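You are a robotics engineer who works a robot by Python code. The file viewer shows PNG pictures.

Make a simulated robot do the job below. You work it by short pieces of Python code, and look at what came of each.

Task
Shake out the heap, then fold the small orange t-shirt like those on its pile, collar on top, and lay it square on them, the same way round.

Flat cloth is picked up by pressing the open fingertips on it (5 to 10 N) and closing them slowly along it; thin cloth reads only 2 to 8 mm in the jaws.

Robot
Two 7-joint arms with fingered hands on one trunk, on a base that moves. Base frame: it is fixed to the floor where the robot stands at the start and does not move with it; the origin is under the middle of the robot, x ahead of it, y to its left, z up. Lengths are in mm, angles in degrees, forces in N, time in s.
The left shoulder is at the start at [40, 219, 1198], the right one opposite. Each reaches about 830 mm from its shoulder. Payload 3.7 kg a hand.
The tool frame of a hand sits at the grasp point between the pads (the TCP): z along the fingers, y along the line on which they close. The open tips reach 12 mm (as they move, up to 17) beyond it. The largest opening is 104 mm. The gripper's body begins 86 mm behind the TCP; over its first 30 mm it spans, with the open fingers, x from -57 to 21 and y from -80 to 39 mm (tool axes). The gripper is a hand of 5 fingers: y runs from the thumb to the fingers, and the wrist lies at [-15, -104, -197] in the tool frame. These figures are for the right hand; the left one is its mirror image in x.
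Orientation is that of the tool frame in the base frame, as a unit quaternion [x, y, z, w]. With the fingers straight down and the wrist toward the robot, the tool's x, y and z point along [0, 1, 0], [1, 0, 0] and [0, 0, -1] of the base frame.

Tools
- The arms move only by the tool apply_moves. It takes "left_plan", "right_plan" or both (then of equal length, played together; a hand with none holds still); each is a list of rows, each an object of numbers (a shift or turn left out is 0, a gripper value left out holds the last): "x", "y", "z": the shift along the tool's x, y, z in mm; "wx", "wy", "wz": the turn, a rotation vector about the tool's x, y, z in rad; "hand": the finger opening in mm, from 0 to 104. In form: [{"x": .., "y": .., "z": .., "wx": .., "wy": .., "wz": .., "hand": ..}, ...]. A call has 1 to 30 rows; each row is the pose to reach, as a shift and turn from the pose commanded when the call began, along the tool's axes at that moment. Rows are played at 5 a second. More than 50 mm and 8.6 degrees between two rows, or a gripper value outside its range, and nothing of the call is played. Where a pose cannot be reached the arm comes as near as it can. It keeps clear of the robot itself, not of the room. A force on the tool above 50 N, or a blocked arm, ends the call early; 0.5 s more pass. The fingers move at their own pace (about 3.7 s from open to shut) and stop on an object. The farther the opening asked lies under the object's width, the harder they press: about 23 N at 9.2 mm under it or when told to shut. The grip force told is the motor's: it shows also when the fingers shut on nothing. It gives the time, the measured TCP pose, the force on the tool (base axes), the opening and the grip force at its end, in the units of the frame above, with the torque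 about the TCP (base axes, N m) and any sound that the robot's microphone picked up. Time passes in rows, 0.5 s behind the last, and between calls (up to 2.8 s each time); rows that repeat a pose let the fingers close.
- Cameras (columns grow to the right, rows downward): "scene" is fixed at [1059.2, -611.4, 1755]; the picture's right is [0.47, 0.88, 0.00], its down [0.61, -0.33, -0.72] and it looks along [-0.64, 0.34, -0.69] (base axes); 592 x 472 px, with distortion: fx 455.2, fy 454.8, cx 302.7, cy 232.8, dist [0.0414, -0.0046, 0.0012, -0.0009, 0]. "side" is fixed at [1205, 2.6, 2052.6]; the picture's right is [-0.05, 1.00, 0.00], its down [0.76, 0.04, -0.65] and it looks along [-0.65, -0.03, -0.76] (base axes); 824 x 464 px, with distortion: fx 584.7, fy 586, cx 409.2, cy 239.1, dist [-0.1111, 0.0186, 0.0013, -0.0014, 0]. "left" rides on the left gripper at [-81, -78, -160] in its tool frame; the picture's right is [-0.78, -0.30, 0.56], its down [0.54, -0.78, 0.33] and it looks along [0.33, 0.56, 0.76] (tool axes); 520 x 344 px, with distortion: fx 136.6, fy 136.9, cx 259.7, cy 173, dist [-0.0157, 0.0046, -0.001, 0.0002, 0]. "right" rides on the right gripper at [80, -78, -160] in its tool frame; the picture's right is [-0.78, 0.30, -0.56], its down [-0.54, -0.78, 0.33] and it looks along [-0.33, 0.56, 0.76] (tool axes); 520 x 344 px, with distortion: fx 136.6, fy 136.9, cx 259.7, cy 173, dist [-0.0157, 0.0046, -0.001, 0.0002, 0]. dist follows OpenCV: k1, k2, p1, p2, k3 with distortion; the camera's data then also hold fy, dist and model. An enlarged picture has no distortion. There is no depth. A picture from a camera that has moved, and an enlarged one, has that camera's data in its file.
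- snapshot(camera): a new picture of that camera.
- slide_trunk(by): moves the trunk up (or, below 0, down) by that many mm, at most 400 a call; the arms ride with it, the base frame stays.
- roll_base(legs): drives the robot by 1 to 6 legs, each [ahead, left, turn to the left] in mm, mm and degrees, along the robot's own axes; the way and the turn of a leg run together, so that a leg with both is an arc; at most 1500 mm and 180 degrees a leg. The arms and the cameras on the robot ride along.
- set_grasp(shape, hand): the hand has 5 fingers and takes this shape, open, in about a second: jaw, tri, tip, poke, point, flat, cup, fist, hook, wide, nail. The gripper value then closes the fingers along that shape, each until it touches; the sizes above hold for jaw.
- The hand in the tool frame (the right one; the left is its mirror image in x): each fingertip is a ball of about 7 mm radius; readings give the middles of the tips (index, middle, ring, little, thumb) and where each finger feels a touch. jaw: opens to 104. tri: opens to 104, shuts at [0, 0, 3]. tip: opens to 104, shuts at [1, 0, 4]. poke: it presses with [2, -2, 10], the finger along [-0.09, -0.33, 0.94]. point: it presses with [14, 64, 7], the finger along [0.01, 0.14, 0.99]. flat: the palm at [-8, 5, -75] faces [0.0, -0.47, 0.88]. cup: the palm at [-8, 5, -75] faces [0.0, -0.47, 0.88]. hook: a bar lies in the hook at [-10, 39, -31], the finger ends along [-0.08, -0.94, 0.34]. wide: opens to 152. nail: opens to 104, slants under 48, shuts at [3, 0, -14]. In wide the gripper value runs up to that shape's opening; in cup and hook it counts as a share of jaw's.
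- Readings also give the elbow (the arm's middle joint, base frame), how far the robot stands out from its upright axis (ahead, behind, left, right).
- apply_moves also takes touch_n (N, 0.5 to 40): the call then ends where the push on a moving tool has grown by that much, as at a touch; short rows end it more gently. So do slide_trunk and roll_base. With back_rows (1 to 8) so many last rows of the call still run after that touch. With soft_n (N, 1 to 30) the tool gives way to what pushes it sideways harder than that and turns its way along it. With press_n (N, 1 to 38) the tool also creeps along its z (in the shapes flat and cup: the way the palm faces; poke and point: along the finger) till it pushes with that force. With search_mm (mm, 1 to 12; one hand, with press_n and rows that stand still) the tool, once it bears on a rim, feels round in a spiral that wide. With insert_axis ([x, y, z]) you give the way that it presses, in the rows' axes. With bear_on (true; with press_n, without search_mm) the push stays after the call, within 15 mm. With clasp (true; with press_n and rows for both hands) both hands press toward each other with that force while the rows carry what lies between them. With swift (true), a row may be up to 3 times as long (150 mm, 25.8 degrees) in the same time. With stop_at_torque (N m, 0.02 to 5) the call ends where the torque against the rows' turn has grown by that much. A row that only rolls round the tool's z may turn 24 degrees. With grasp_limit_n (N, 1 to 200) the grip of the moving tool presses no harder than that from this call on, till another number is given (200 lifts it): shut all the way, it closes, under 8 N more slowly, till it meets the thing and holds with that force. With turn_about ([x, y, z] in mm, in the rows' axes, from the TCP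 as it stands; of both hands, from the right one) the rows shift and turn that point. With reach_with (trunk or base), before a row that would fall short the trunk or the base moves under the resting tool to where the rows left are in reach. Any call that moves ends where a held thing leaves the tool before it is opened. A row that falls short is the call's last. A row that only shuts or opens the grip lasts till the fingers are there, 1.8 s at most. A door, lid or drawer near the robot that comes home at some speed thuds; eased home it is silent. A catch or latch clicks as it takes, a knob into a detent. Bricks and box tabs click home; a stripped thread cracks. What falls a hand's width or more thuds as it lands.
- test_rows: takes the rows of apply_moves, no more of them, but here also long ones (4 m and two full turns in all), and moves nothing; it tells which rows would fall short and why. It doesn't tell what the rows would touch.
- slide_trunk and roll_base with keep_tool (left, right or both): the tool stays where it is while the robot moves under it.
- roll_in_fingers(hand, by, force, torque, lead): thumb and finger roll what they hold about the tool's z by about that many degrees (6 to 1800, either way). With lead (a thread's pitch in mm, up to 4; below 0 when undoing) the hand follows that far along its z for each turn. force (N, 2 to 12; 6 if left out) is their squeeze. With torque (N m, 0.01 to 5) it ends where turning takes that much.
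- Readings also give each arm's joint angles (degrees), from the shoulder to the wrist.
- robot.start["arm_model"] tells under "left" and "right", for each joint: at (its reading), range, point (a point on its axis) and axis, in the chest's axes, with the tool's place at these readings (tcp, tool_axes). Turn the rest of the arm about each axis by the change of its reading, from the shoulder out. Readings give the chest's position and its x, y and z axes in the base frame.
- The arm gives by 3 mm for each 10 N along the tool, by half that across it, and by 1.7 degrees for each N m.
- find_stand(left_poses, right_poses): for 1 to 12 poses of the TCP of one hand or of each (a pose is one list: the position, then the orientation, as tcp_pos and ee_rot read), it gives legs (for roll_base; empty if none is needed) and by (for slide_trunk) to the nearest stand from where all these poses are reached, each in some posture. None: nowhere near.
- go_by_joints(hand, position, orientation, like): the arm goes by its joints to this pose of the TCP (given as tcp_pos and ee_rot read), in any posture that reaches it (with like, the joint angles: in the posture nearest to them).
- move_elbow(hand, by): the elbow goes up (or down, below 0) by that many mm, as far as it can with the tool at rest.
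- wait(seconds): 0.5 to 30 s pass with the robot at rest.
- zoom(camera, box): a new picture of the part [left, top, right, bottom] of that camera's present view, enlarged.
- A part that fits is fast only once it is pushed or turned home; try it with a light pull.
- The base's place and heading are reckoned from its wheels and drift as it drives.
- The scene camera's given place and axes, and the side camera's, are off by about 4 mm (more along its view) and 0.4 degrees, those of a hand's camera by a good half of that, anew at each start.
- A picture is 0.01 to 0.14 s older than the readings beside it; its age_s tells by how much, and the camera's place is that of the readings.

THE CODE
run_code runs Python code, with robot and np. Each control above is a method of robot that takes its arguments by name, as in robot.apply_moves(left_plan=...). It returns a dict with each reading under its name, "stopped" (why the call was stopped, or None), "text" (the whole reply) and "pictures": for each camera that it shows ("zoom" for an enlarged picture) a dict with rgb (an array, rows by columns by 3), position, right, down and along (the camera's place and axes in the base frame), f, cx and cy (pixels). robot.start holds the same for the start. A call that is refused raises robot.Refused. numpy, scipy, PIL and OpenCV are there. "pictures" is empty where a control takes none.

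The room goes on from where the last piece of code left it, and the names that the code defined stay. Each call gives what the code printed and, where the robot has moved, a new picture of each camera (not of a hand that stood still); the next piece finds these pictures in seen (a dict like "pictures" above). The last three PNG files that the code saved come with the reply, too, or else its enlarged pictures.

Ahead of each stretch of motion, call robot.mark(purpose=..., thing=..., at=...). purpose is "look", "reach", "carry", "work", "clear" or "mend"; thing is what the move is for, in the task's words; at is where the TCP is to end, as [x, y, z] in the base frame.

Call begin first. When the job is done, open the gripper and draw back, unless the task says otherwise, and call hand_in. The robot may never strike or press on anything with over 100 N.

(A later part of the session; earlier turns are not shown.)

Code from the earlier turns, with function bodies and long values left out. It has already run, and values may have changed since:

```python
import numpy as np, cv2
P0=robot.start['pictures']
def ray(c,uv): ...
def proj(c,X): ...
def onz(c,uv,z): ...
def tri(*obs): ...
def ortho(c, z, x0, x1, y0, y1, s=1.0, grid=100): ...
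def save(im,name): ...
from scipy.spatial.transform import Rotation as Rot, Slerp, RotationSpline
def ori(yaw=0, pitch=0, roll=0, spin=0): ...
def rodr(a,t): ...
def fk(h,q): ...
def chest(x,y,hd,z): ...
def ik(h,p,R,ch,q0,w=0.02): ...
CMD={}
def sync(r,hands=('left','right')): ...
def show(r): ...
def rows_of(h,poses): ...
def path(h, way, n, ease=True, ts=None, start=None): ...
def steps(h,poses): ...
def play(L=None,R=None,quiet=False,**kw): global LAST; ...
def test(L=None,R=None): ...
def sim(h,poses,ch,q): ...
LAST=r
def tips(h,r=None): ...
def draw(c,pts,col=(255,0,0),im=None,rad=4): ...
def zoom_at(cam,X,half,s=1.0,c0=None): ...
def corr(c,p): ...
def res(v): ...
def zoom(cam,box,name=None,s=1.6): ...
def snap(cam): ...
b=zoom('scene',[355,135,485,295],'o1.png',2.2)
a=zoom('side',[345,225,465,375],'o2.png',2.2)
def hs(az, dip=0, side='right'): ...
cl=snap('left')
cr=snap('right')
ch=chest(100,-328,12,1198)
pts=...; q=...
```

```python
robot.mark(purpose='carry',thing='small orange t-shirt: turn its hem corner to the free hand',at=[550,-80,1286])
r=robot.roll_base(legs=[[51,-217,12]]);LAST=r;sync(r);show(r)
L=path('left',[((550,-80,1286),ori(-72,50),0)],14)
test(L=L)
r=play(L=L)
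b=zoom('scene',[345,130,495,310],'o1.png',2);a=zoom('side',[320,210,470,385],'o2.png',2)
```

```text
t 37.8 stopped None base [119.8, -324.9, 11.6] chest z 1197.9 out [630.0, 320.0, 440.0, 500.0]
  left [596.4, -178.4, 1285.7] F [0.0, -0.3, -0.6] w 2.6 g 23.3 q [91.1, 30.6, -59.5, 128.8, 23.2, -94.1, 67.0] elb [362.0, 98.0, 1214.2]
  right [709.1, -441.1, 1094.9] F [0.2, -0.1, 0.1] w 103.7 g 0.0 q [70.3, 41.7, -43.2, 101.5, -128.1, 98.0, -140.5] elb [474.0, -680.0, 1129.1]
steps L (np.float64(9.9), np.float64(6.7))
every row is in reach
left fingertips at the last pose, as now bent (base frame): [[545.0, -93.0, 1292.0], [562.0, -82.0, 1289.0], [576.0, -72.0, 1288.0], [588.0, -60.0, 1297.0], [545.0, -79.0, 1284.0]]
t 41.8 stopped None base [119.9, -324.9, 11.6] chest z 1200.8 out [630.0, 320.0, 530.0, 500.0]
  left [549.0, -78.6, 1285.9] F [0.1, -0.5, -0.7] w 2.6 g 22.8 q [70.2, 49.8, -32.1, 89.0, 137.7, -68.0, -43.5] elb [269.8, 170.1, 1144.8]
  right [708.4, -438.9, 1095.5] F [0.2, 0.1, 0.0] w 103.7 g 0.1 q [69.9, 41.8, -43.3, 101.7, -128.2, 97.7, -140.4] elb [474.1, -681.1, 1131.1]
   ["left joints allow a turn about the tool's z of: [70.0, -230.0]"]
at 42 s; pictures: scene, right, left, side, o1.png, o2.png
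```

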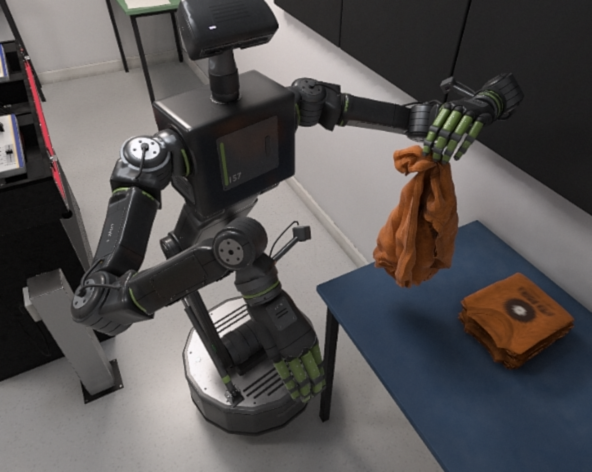

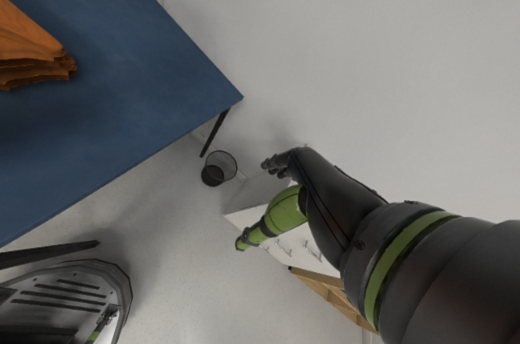

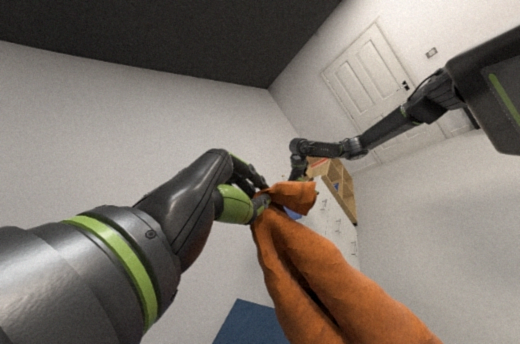

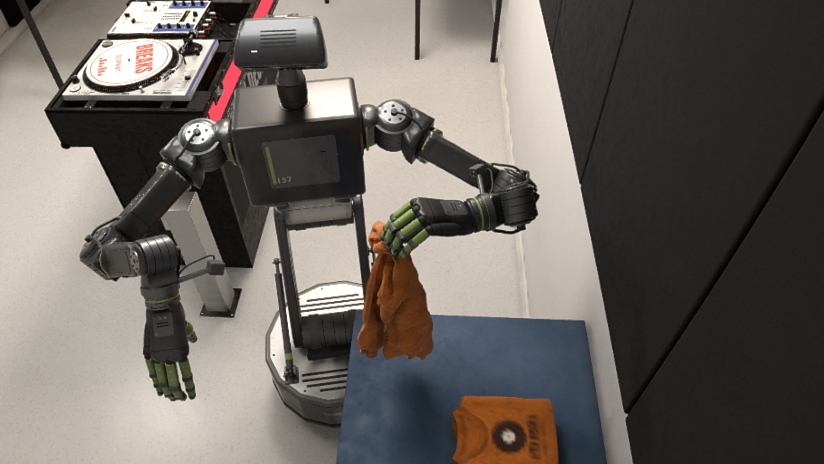

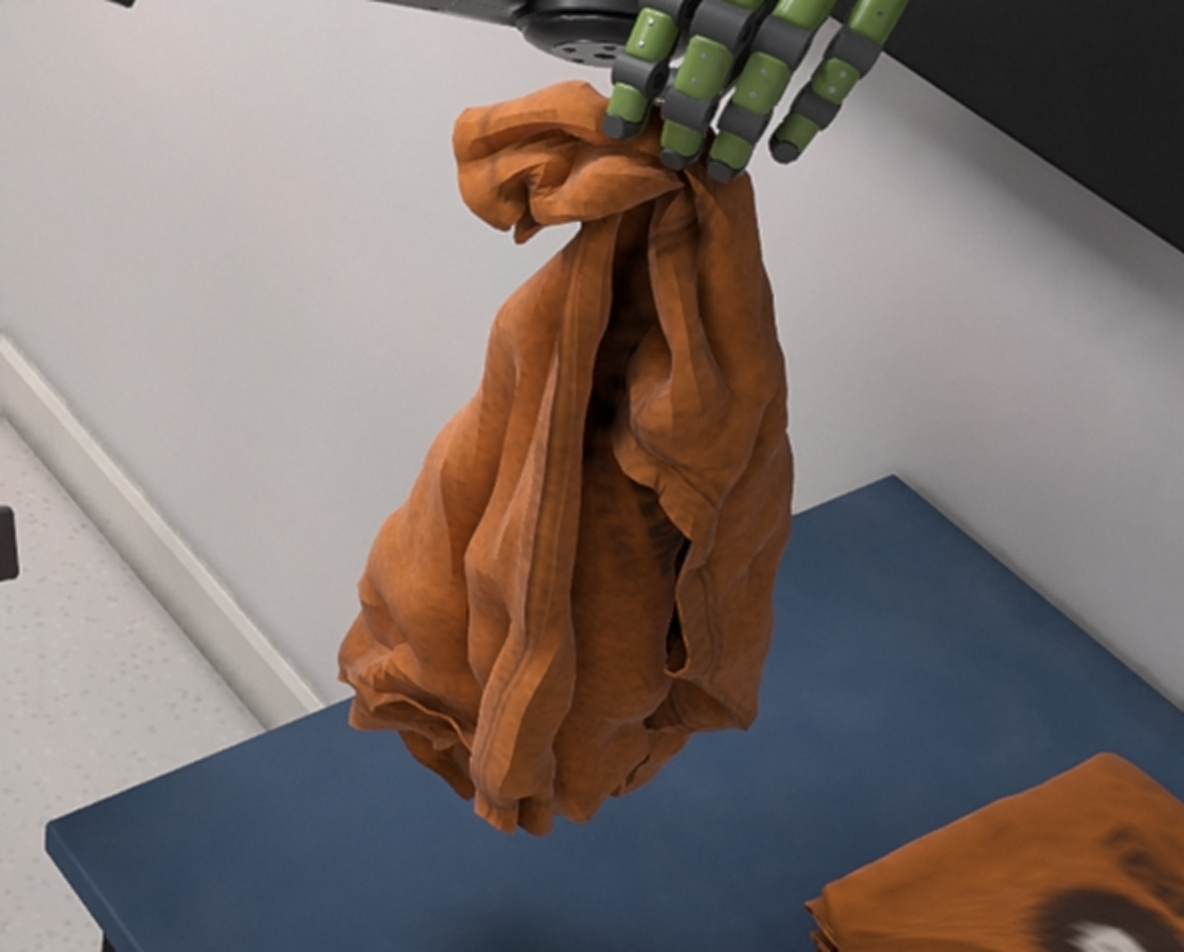

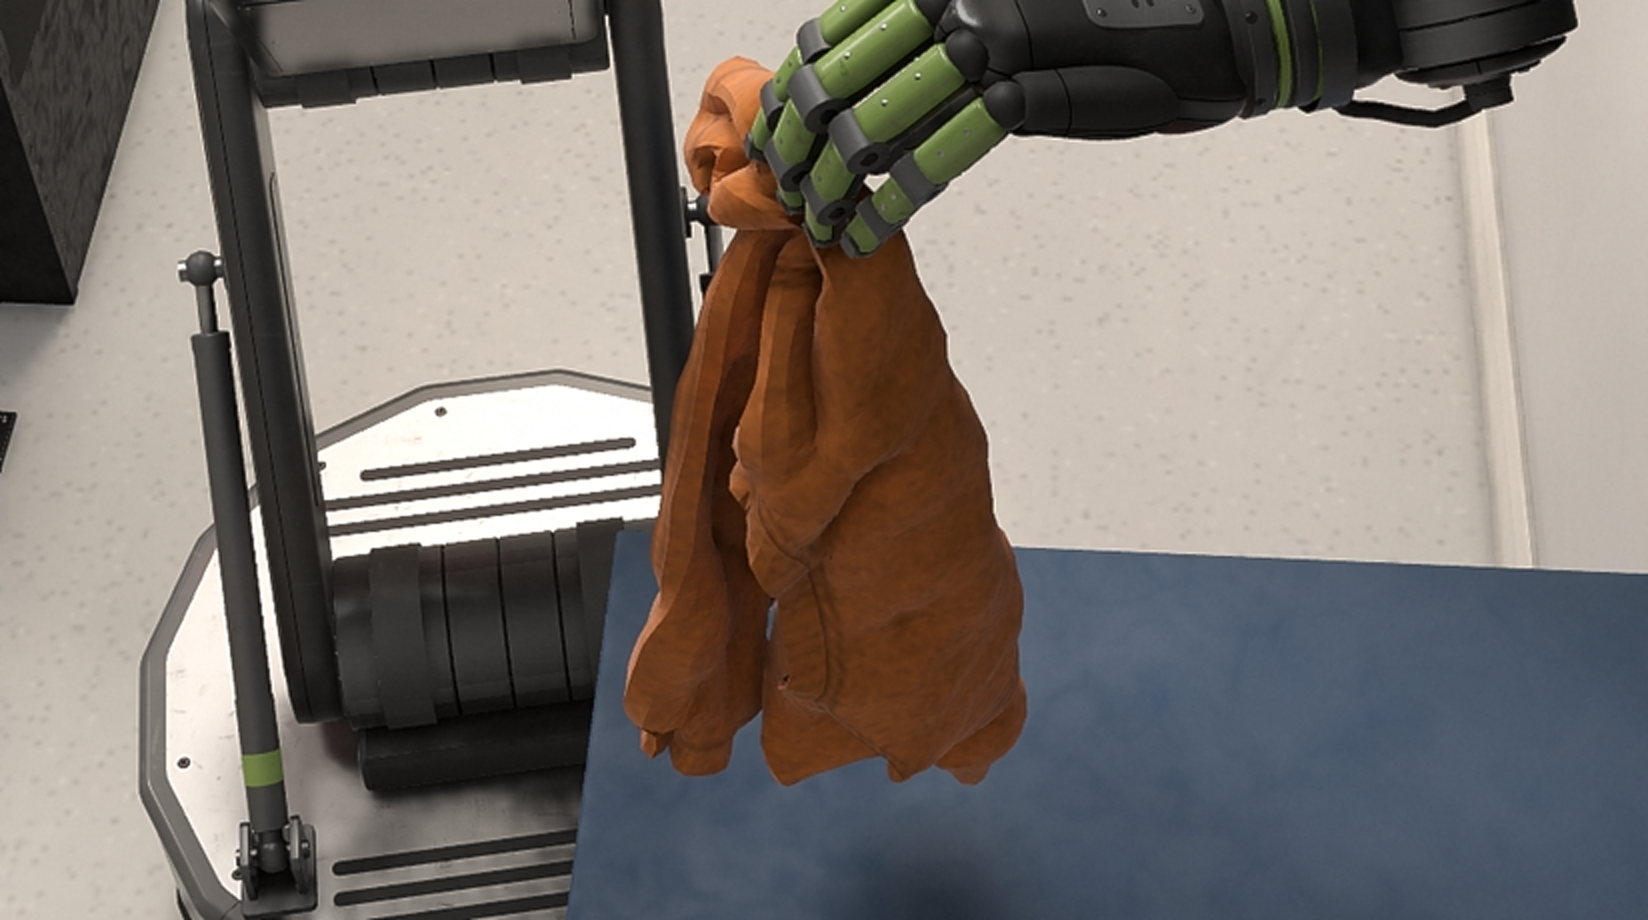

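```python
A1,e=tri((b,(505,831)),(a,(650,757)));print(A1,e)
print(tri((b,(540,834)),(a,(700,775))),tri((b,(505,790)),(a,(628,715))),tri((b,(520,650)),(a,(662,598))))
az=128;u=np.array([np.cos(np.radians(az)),np.sin(np.radians(az)),0])
pre=A1+[0,0,32]-u*75
O=hs(az,10)
ch=chest(*LAST['robot x, y, heading'],1200)
q,e,pts=ik('right',pre,O,ch,np.array([42,22,-20,70,98,-66,15.]));print(pre,q.round(),e,pts[3])
robot.mark(purpose='reach',thing='small orange t-shirt (hem corner)',at=[float(v) for v in A1+[0,0,25]])
r=robot.go_by_joints(hand='right',position=pre.tolist(),orientation=O.as_quat().tolist(),like=q.tolist());LAST=r;sync(r,('right',));show(r)
c=zoom('right',[120,60,380,260],'o1.png',2.4);b=zoom('scene',[345,200,465,330],'o2.png',1.6);a=zoom('side',[290,290,450,400],'o3.png',1.4)
```

```text
[ 613.3 -130.  1013.4] [[0.2, 0.8], [0.1, -0.9]]
(array([ 614.3, -111.4, 1002.6]), [[-0.1, 0.1], [0.1, -0.1]]) (array([ 613.6, -136.4, 1043. ]), [[-0.6, -0.8], [0.1, 1.0]]) (array([ 592.8, -122.7, 1094.1]), [[0.8, 1.8], [0.0, -2.1]])
[ 659.47461065 -189.10080652 1045.4       ] [ 46.  12. -24.  67.  99. -66.  16.] 0.0013396121439752276 [ 444.26486334 -539.06677824  997.5205845 ]
t 48.9 stopped None base [119.9, -324.9, 11.6] chest z 1197.4 out [650.0, 320.0, 530.0, 410.0]
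  left [549.4, -78.2, 1285.1] F [0.0, -0.4, -0.8] w 2.6 g 22.9 q [71.5, 50.4, -33.7, 88.9, 138.8, -67.5, -43.9] elb [269.1, 172.0, 1146.9]
  right [660.1, -189.2, 1045.5] F [-0.3, 0.6, 1.0] w 103.7 g 0.0 q [53.1, 22.7, -45.7, 69.3, 120.3, -52.7, 12.5] elb [466.1, -589.1, 1029.9]
at 49 s; pictures: scene, right, side, o1.png, o2.png, o3.png
```

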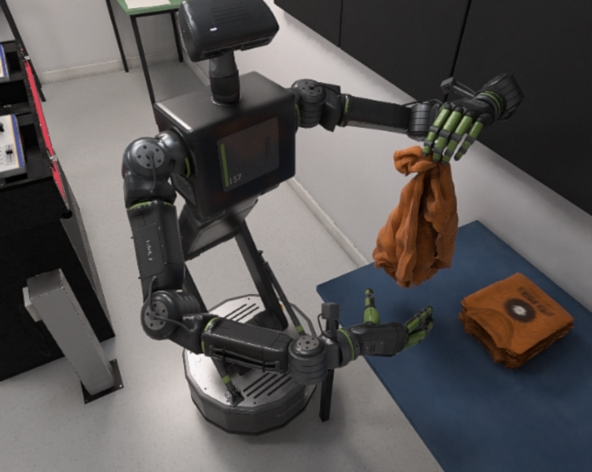

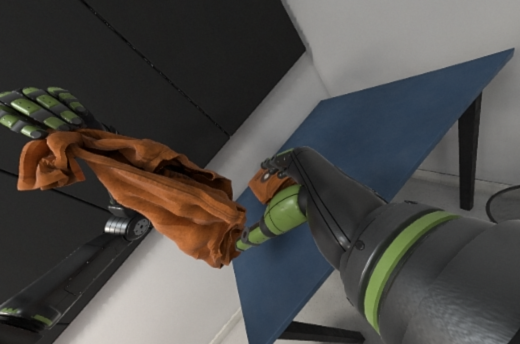

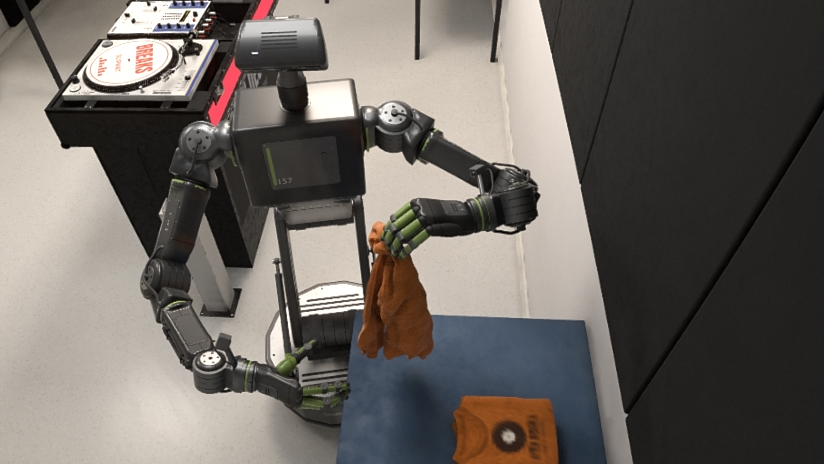

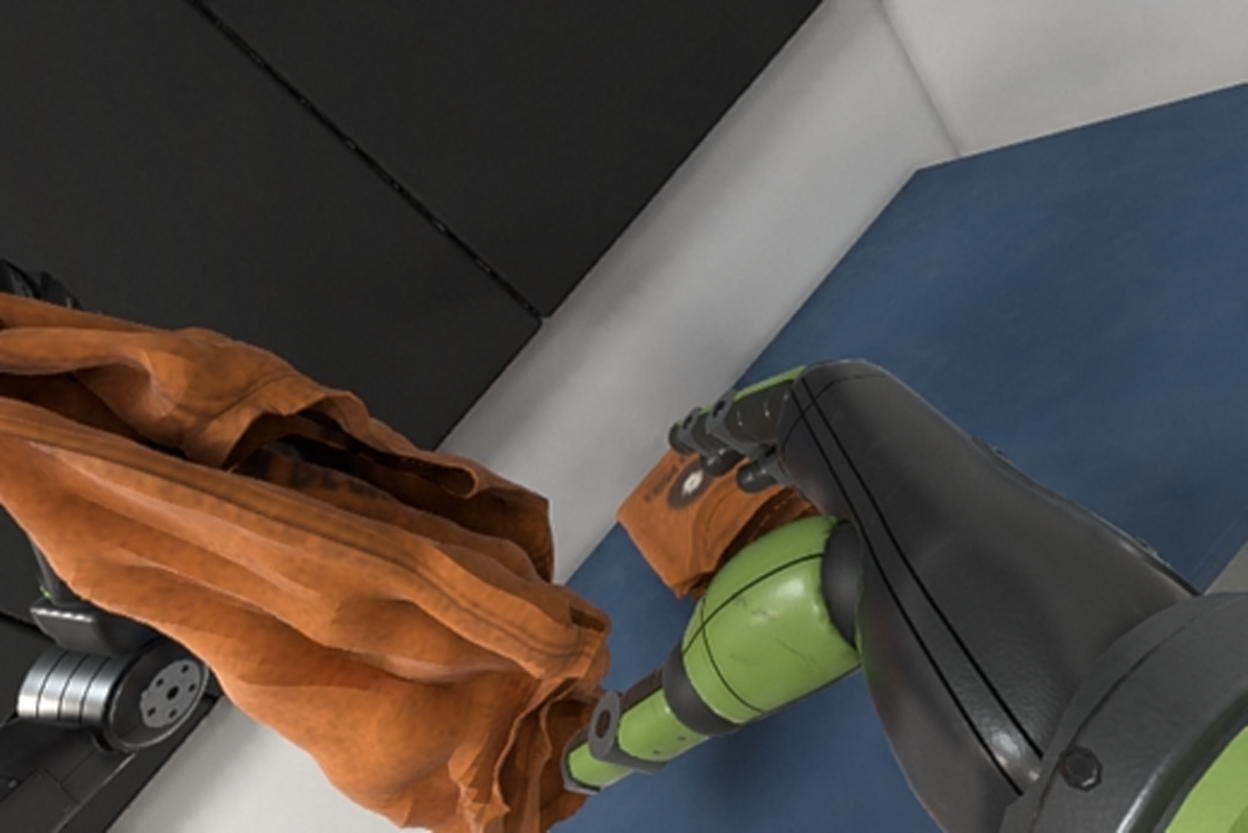

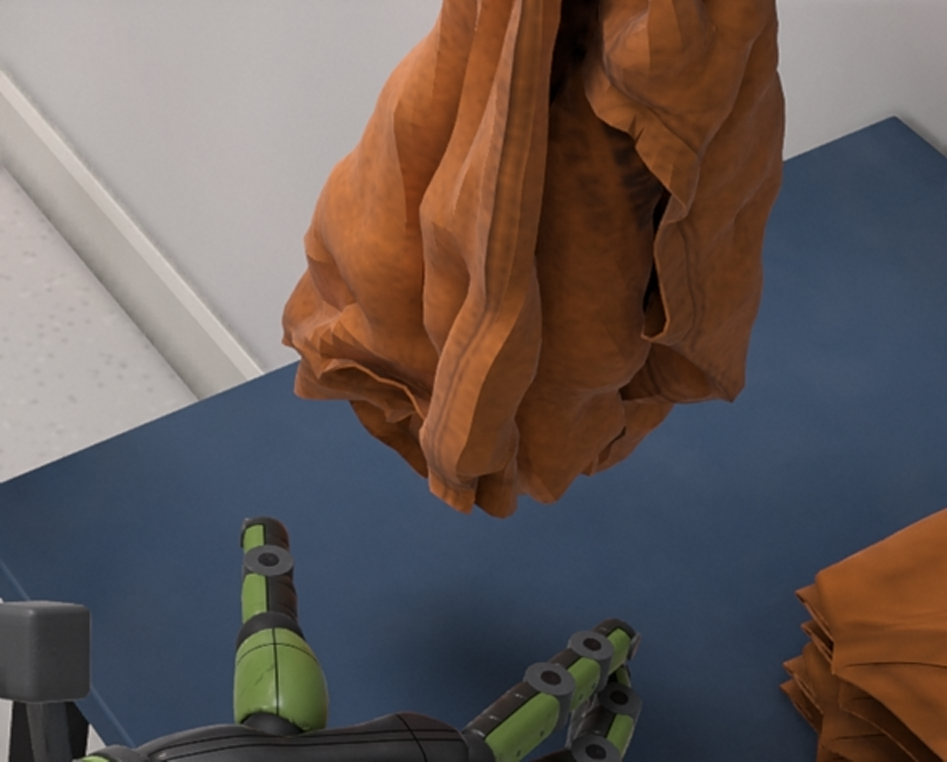

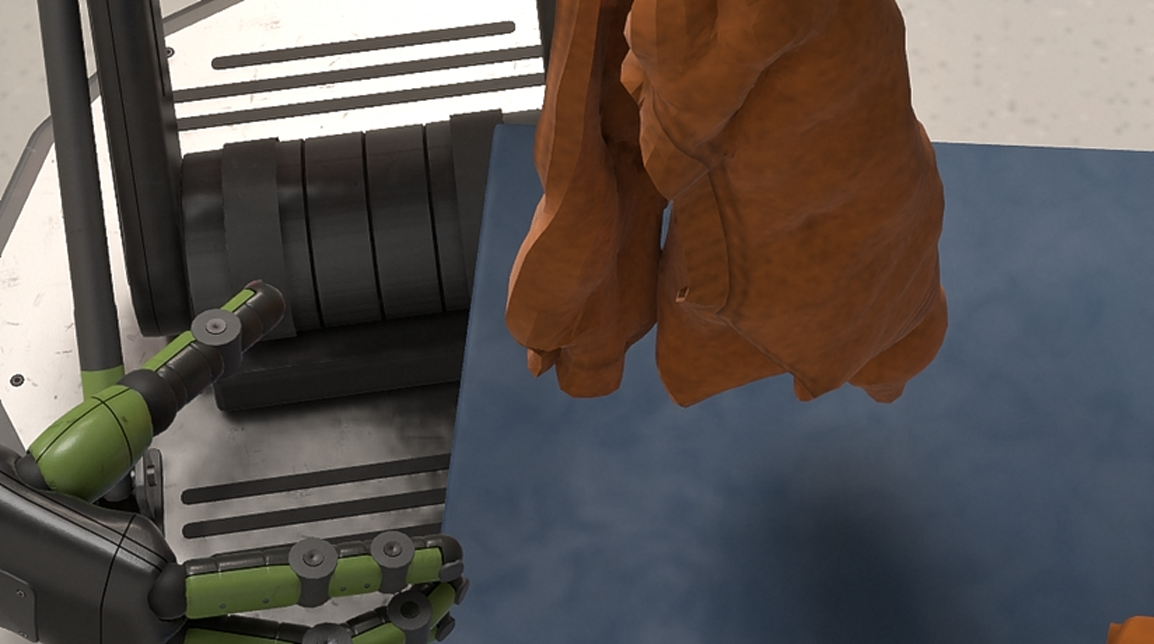

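```python
T=tips('right');print(T.round())
print('thumb seen',tri((b,(262,535)),(a,(265,300))),'index seen',tri((b,(617,640)),(a,(443,553))))
print('corner',tri((b,(462,511)),(a,(540,376)),(c,(597,665))),tri((b,(445,440)),(a,(507,318)),(c,(545,660))))
G=np.array([604,-122,1038.])
im=draw(c,[G]);im=draw(c,T,(0,255,255),im);save(im,'o1.png')
```

```text
[[ 703. -151. 1051.]
 [ 707. -151. 1034.]
 [ 710. -157. 1018.]
 [ 722. -175. 1007.]
 [ 612. -225. 1046.]]
thumb seen (array([ 609.8, -218.9, 1047.4]), [[-0.4, -0.3], [0.1, 0.4]]) index seen (array([ 704.1, -145.7, 1055.2]), [[-1.5, -2.4], [-0.1, 2.7]])
corner (array([ 602.2, -126.3,  997. ]), [[-15.6, 5.1], [8.0, -7.4], [3.2, -11.1]]) (array([ 595.8, -135.5, 1028.5]), [[-16.8, 16.7], [11.0, -13.1], [-0.9, -13.8]])
at 49 s; pictures: o1.png
```

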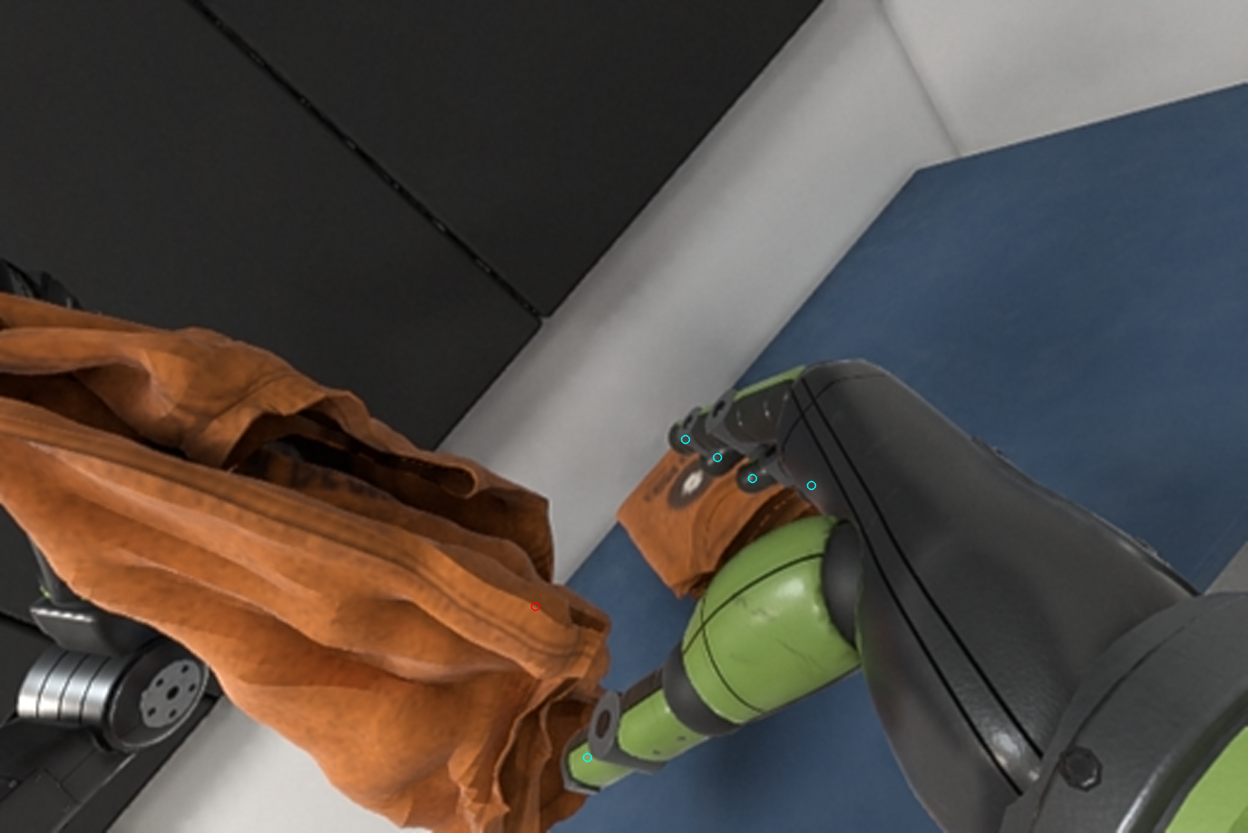

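```python
G=np.array([594,-125,1030.])
R=path('right',[(G-u*40,O,64),(G,O,64)],11)
R+=[(G,O,g) for g in (64,0,0)]
r=play(R=R)
print(r['right_fingertips'])
c=zoom('right',[170,110,350,240],'o1.png',2.2);b=zoom('scene',[345,200,465,330],'o2.png',1.6)
```

```text
t 54.3 stopped None base [119.9, -324.9, 11.6] chest z 1197.9 out [590.0, 320.0, 530.0, 400.0]
  left [549.4, -78.0, 1285.0] F [-0.3, -0.4, -0.8] w 2.6 g 23.0 q [71.4, 50.3, -33.7, 88.9, 138.7, -67.4, -44.0] elb [269.1, 172.0, 1146.9]
  right [593.6, -124.7, 1030.1] F [-0.2, 0.7, 1.3] w 0.0 g 22.7 q [49.5, 20.6, -53.2, 81.5, 112.8, -38.9, 21.0] elb [455.1, -578.0, 1011.0]
   ["right joints allow a turn about the tool's z of: [120.0, -70.0]"]
[[5.8, 3.0, 4.8], [-10.7, 2.5, 5.0], [-27.6, 0.8, 1.1], [-42.6, 2.5, -12.4], [0.1, -7.5, 4.4]]
at 55 s; pictures: scene, right, side, o1.png, o2.png
```

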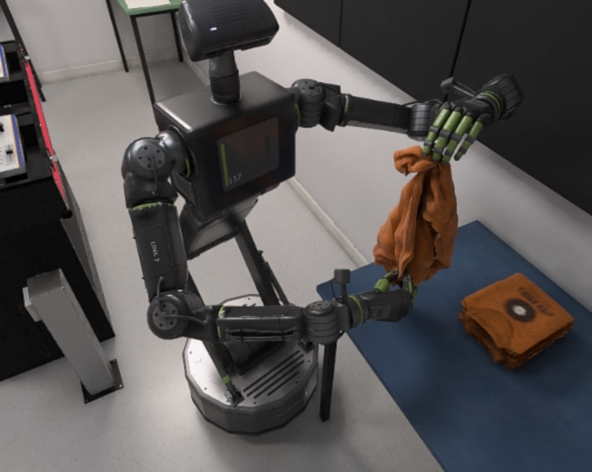

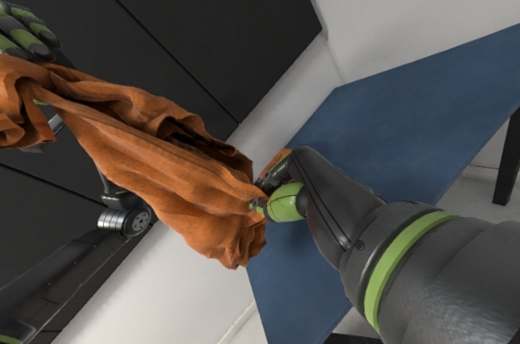

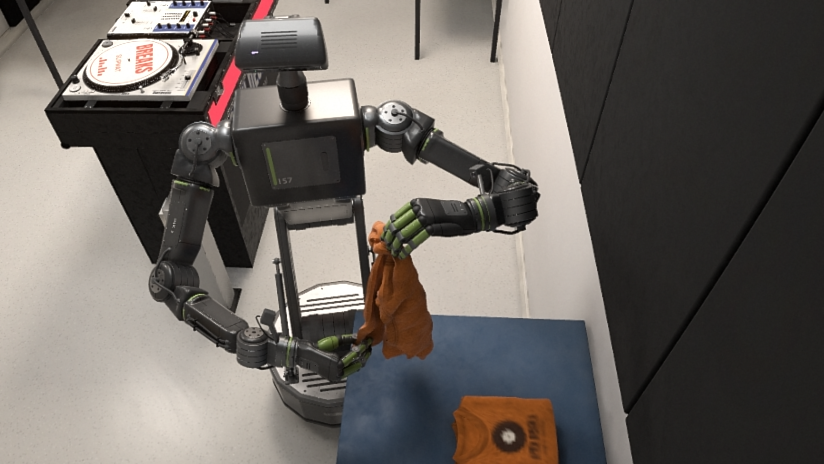

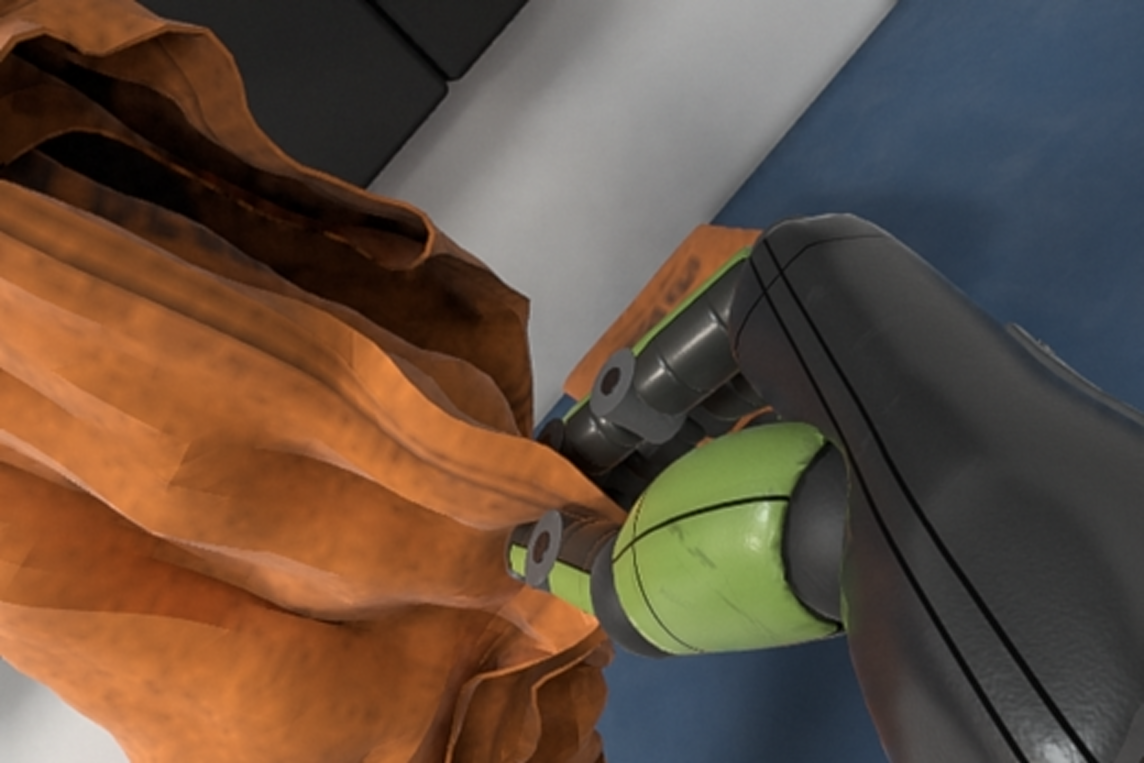

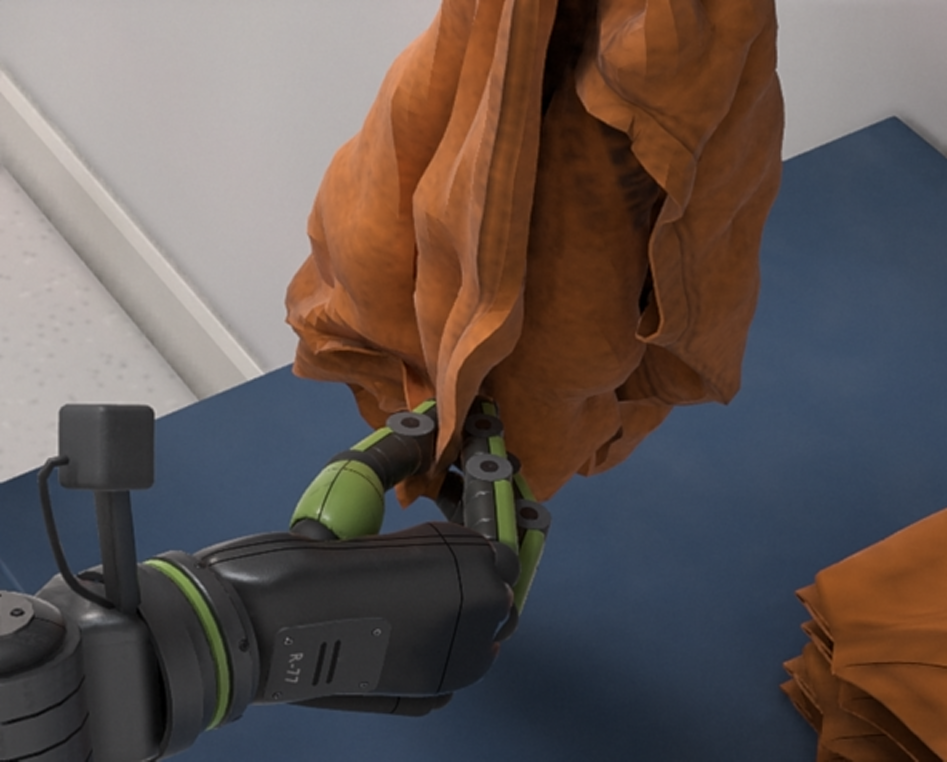

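```python
def rframe(r=None):
    r=r or LAST;x,y,h=r['robot x, y, heading'];t=np.radians(h)
    return np.array([x,y,0.]),np.array([np.cos(t),np.sin(t),0]),np.array([-np.sin(t),np.cos(t),0]),h
def ease(u): return 0.45*u+0.55*(3*u**2-2*u**3)
B0,fw,lf,hd=rframe()
pL,RL=CMD['left'];pR,RR=CMD['right']
m0=(pL+pR)/2;d0=pL-pR;n0=np.linalg.norm(d0);d0/=n0
m1=B0+fw*540+lf*40+[0,0,1230]
sL=Slerp([0,1],Rot.concatenate([RL,ori(hd+15,42)]));sR=Slerp([0,1],Rot.concatenate([RR,ori(hd+5,42)]))
L=[];R=[];N=20
for i in range(1,N+1):
    t=ease(i/N);d=d0*(1-t)+lf*t;d/=np.linalg.norm(d);m=m0*(1-t)+m1*t;n=n0+(268-n0)*t
    L.append((m+d*n/2,sL(t),0));R.append((m-d*n/2,sR(t),0))
test(L=L,R=R)
robot.mark(purpose='work',thing='shake out the small orange t-shirt: spread it between both hands',at=[float(v) for v in R[-1][0]])
r=play(L=L,R=R)
b=zoom('scene',[250,130,520,400],'o1.png',2);a=zoom('side',[230,200,500,420],'o2.png',1.8)
```

```text
steps L (np.float64(8.4), np.float64(6.3))
steps R (np.float64(20.9), np.float64(6.2))
every row is in reach
left fingertips at the last pose, as now bent (base frame): [[628.0, -46.0, 1234.0], [613.0, -31.0, 1231.0], [602.0, -19.0, 1231.0], [589.0, -8.0, 1242.0], [613.0, -49.0, 1228.0]]
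right fingertips at the last pose, as now bent (base frame): [[670.0, -300.0, 1229.0], [674.0, -317.0, 1228.0], [675.0, -334.0, 1229.0], [673.0, -350.0, 1240.0], [664.0, -309.0, 1222.0]]
t 59.0 stopped None base [119.9, -324.9, 11.6] chest z 1197.5 out [560.0, 320.0, 480.0, 480.0]
  left [613.3, -45.7, 1229.6] F [0.1, -2.6, 0.1] w 1.3 g 23.5 q [88.6, 39.1, -64.7, 124.3, 19.3, -105.4, 71.7] elb [330.0, 132.0, 1200.0]
  right [667.7, -308.6, 1230.0] F [0.8, 3.1, -0.2] w 0.0 g 23.6 q [92.4, 39.0, -69.0, 123.8, 27.4, -86.2, 71.5] elb [491.9, -660.9, 1215.8]
   ["left joints allow a turn about the tool's z of: [250.0, -80.0]", "right joints allow a turn about the tool's z of: [100.0, -230.0]"]
at 60 s; pictures: scene, right, left, side, o1.png, o2.png
```

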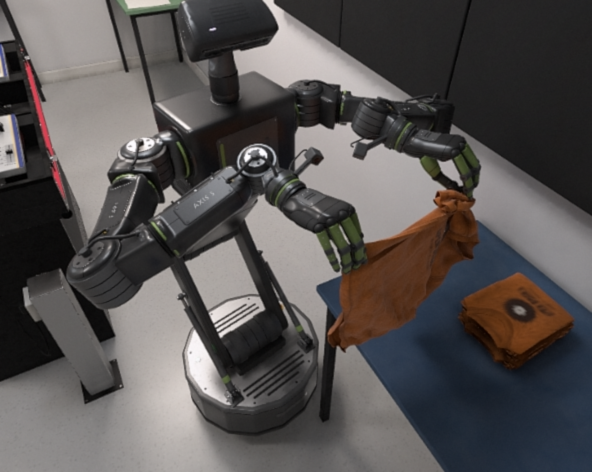

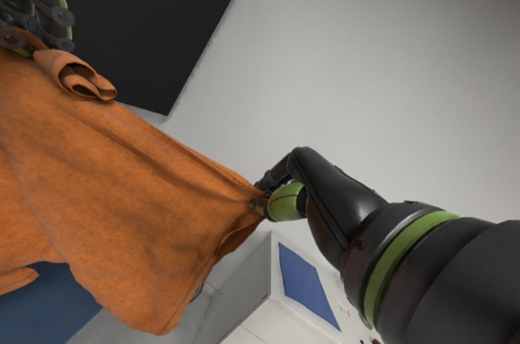

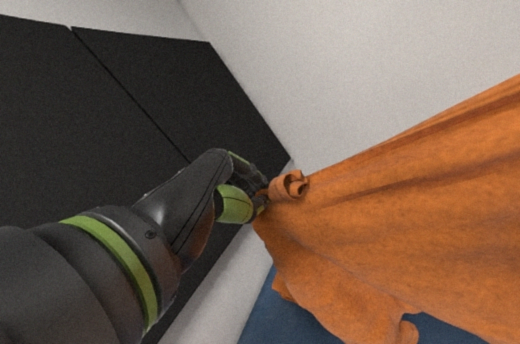

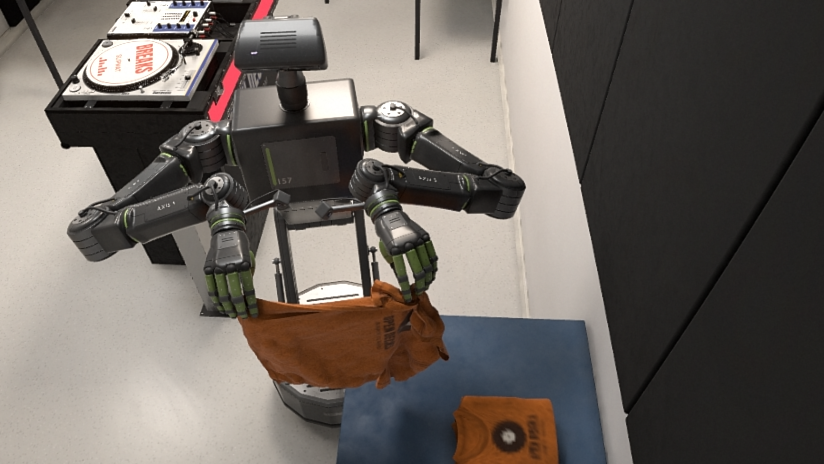

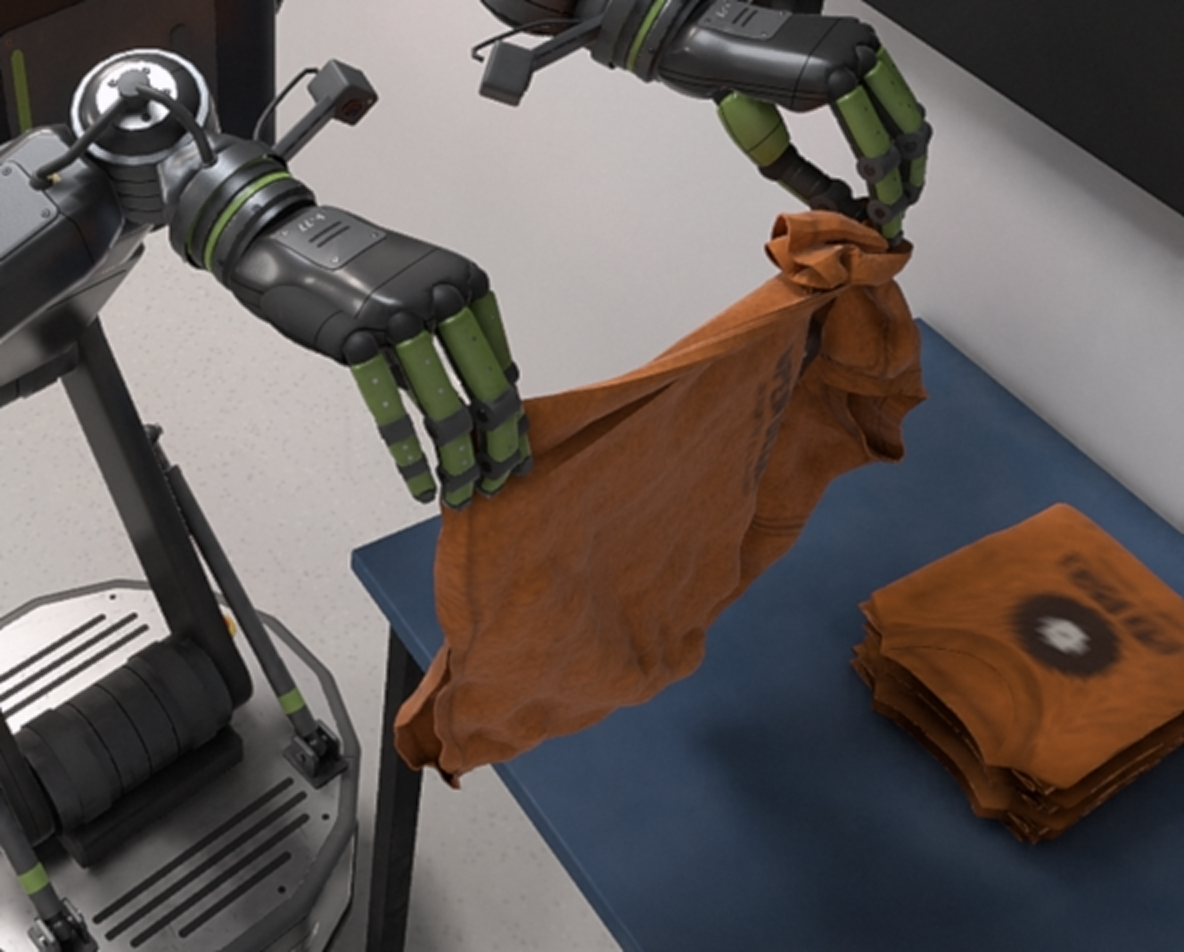

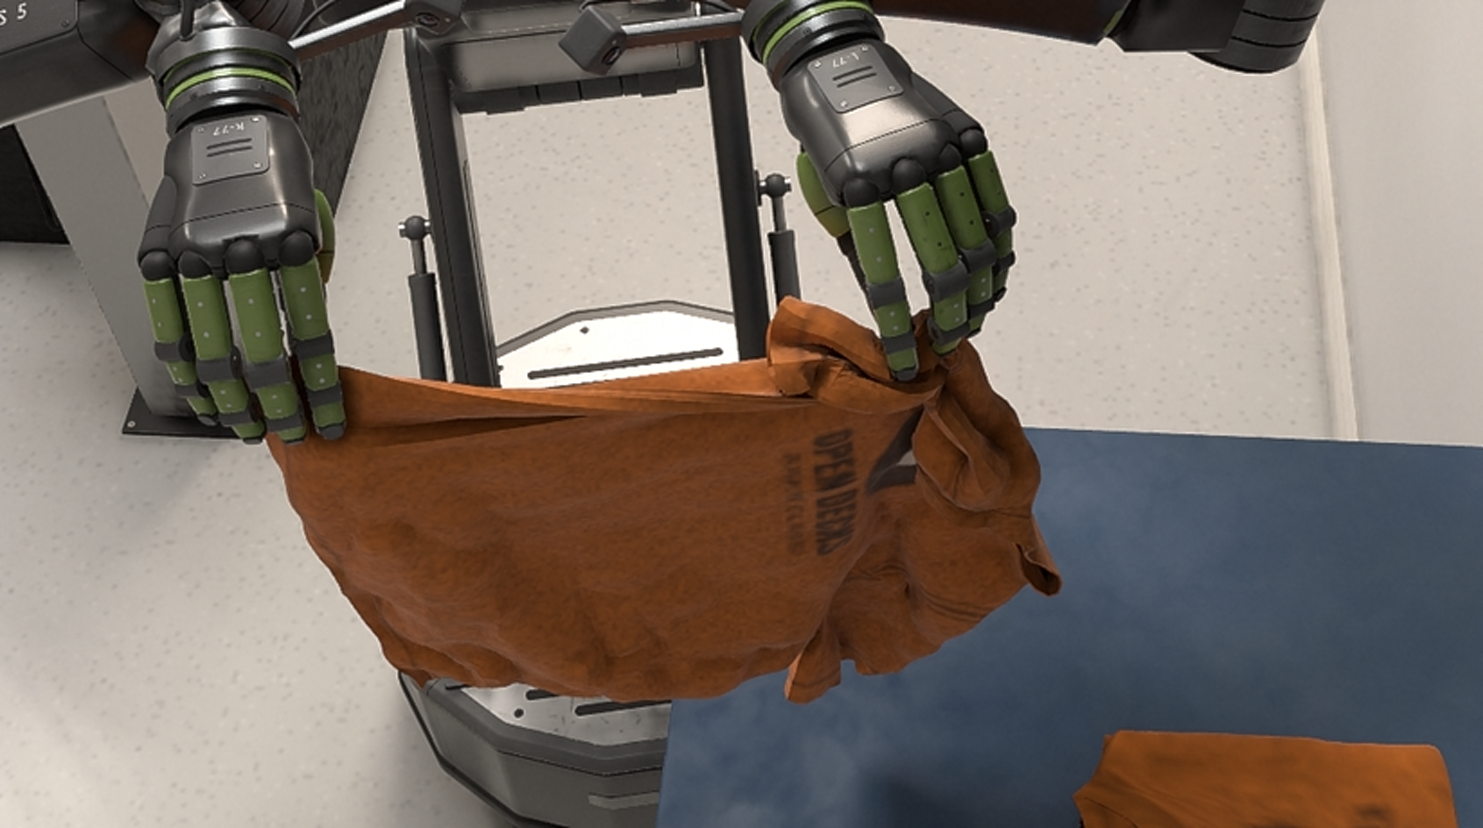

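```python
pts={'hem low':[(b,(457,786)),(a,(425,684))],'cuff low':[(b,(690,670)),(a,(800,702))],'collar low':[(b,(897,460)),(a,(1052,594))],'collar up':[(b,(926,396)),(a,(1035,530))],
'text top':[(b,(782,362)),(a,(835,432))],'text end':[(b,(755,480)),(a,(835,552))],'seam low':[(b,(785,525)),(a,(950,612))],'side mid':[(b,(570,722)),(a,(620,697))]}
for k,v in pts.items(): print(k,tri(*v))
c=zoom('left',[200,130,440,344],'o1.png',2.4);d=zoom('right',[0,30,300,344],'o2.png',2.4);a2=zoom('side',[350,265,470,400],'o3.png',1.8)
```

```text
hem low (array([ 660.9, -297.3,  959.3]), [[-1.3, -2.4], [-0.2, 2.7]])
cuff low (array([630.5, -97. , 900.6]), [[-0.5, -0.7], [0.0, 0.9]])
collar low (array([ 624.9,   41. , 1025.2]), [[-1.6, -2.4], [0.0, 3.3]])
collar up (array([ 633.3,   29.2, 1097.4]), [[-4.1, -7.0], [0.1, 9.4]])
text top (array([ 610.7,  -71.3, 1147.4]), [[-2.3, -3.9], [0.1, 5.0]])
text end (array([ 620.4,  -73.2, 1056.6]), [[1.1, 2.2], [0.1, -2.8]])
seam low (array([603.7, -13.1, 967.7]), [[0.6, 1.4], [0.1, -1.8]])
side mid (array([ 639. , -197.3,  918.7]), [[1.5, 3.1], [0.3, -3.7]])
at 60 s; pictures: o1.png, o2.png, o3.png
```

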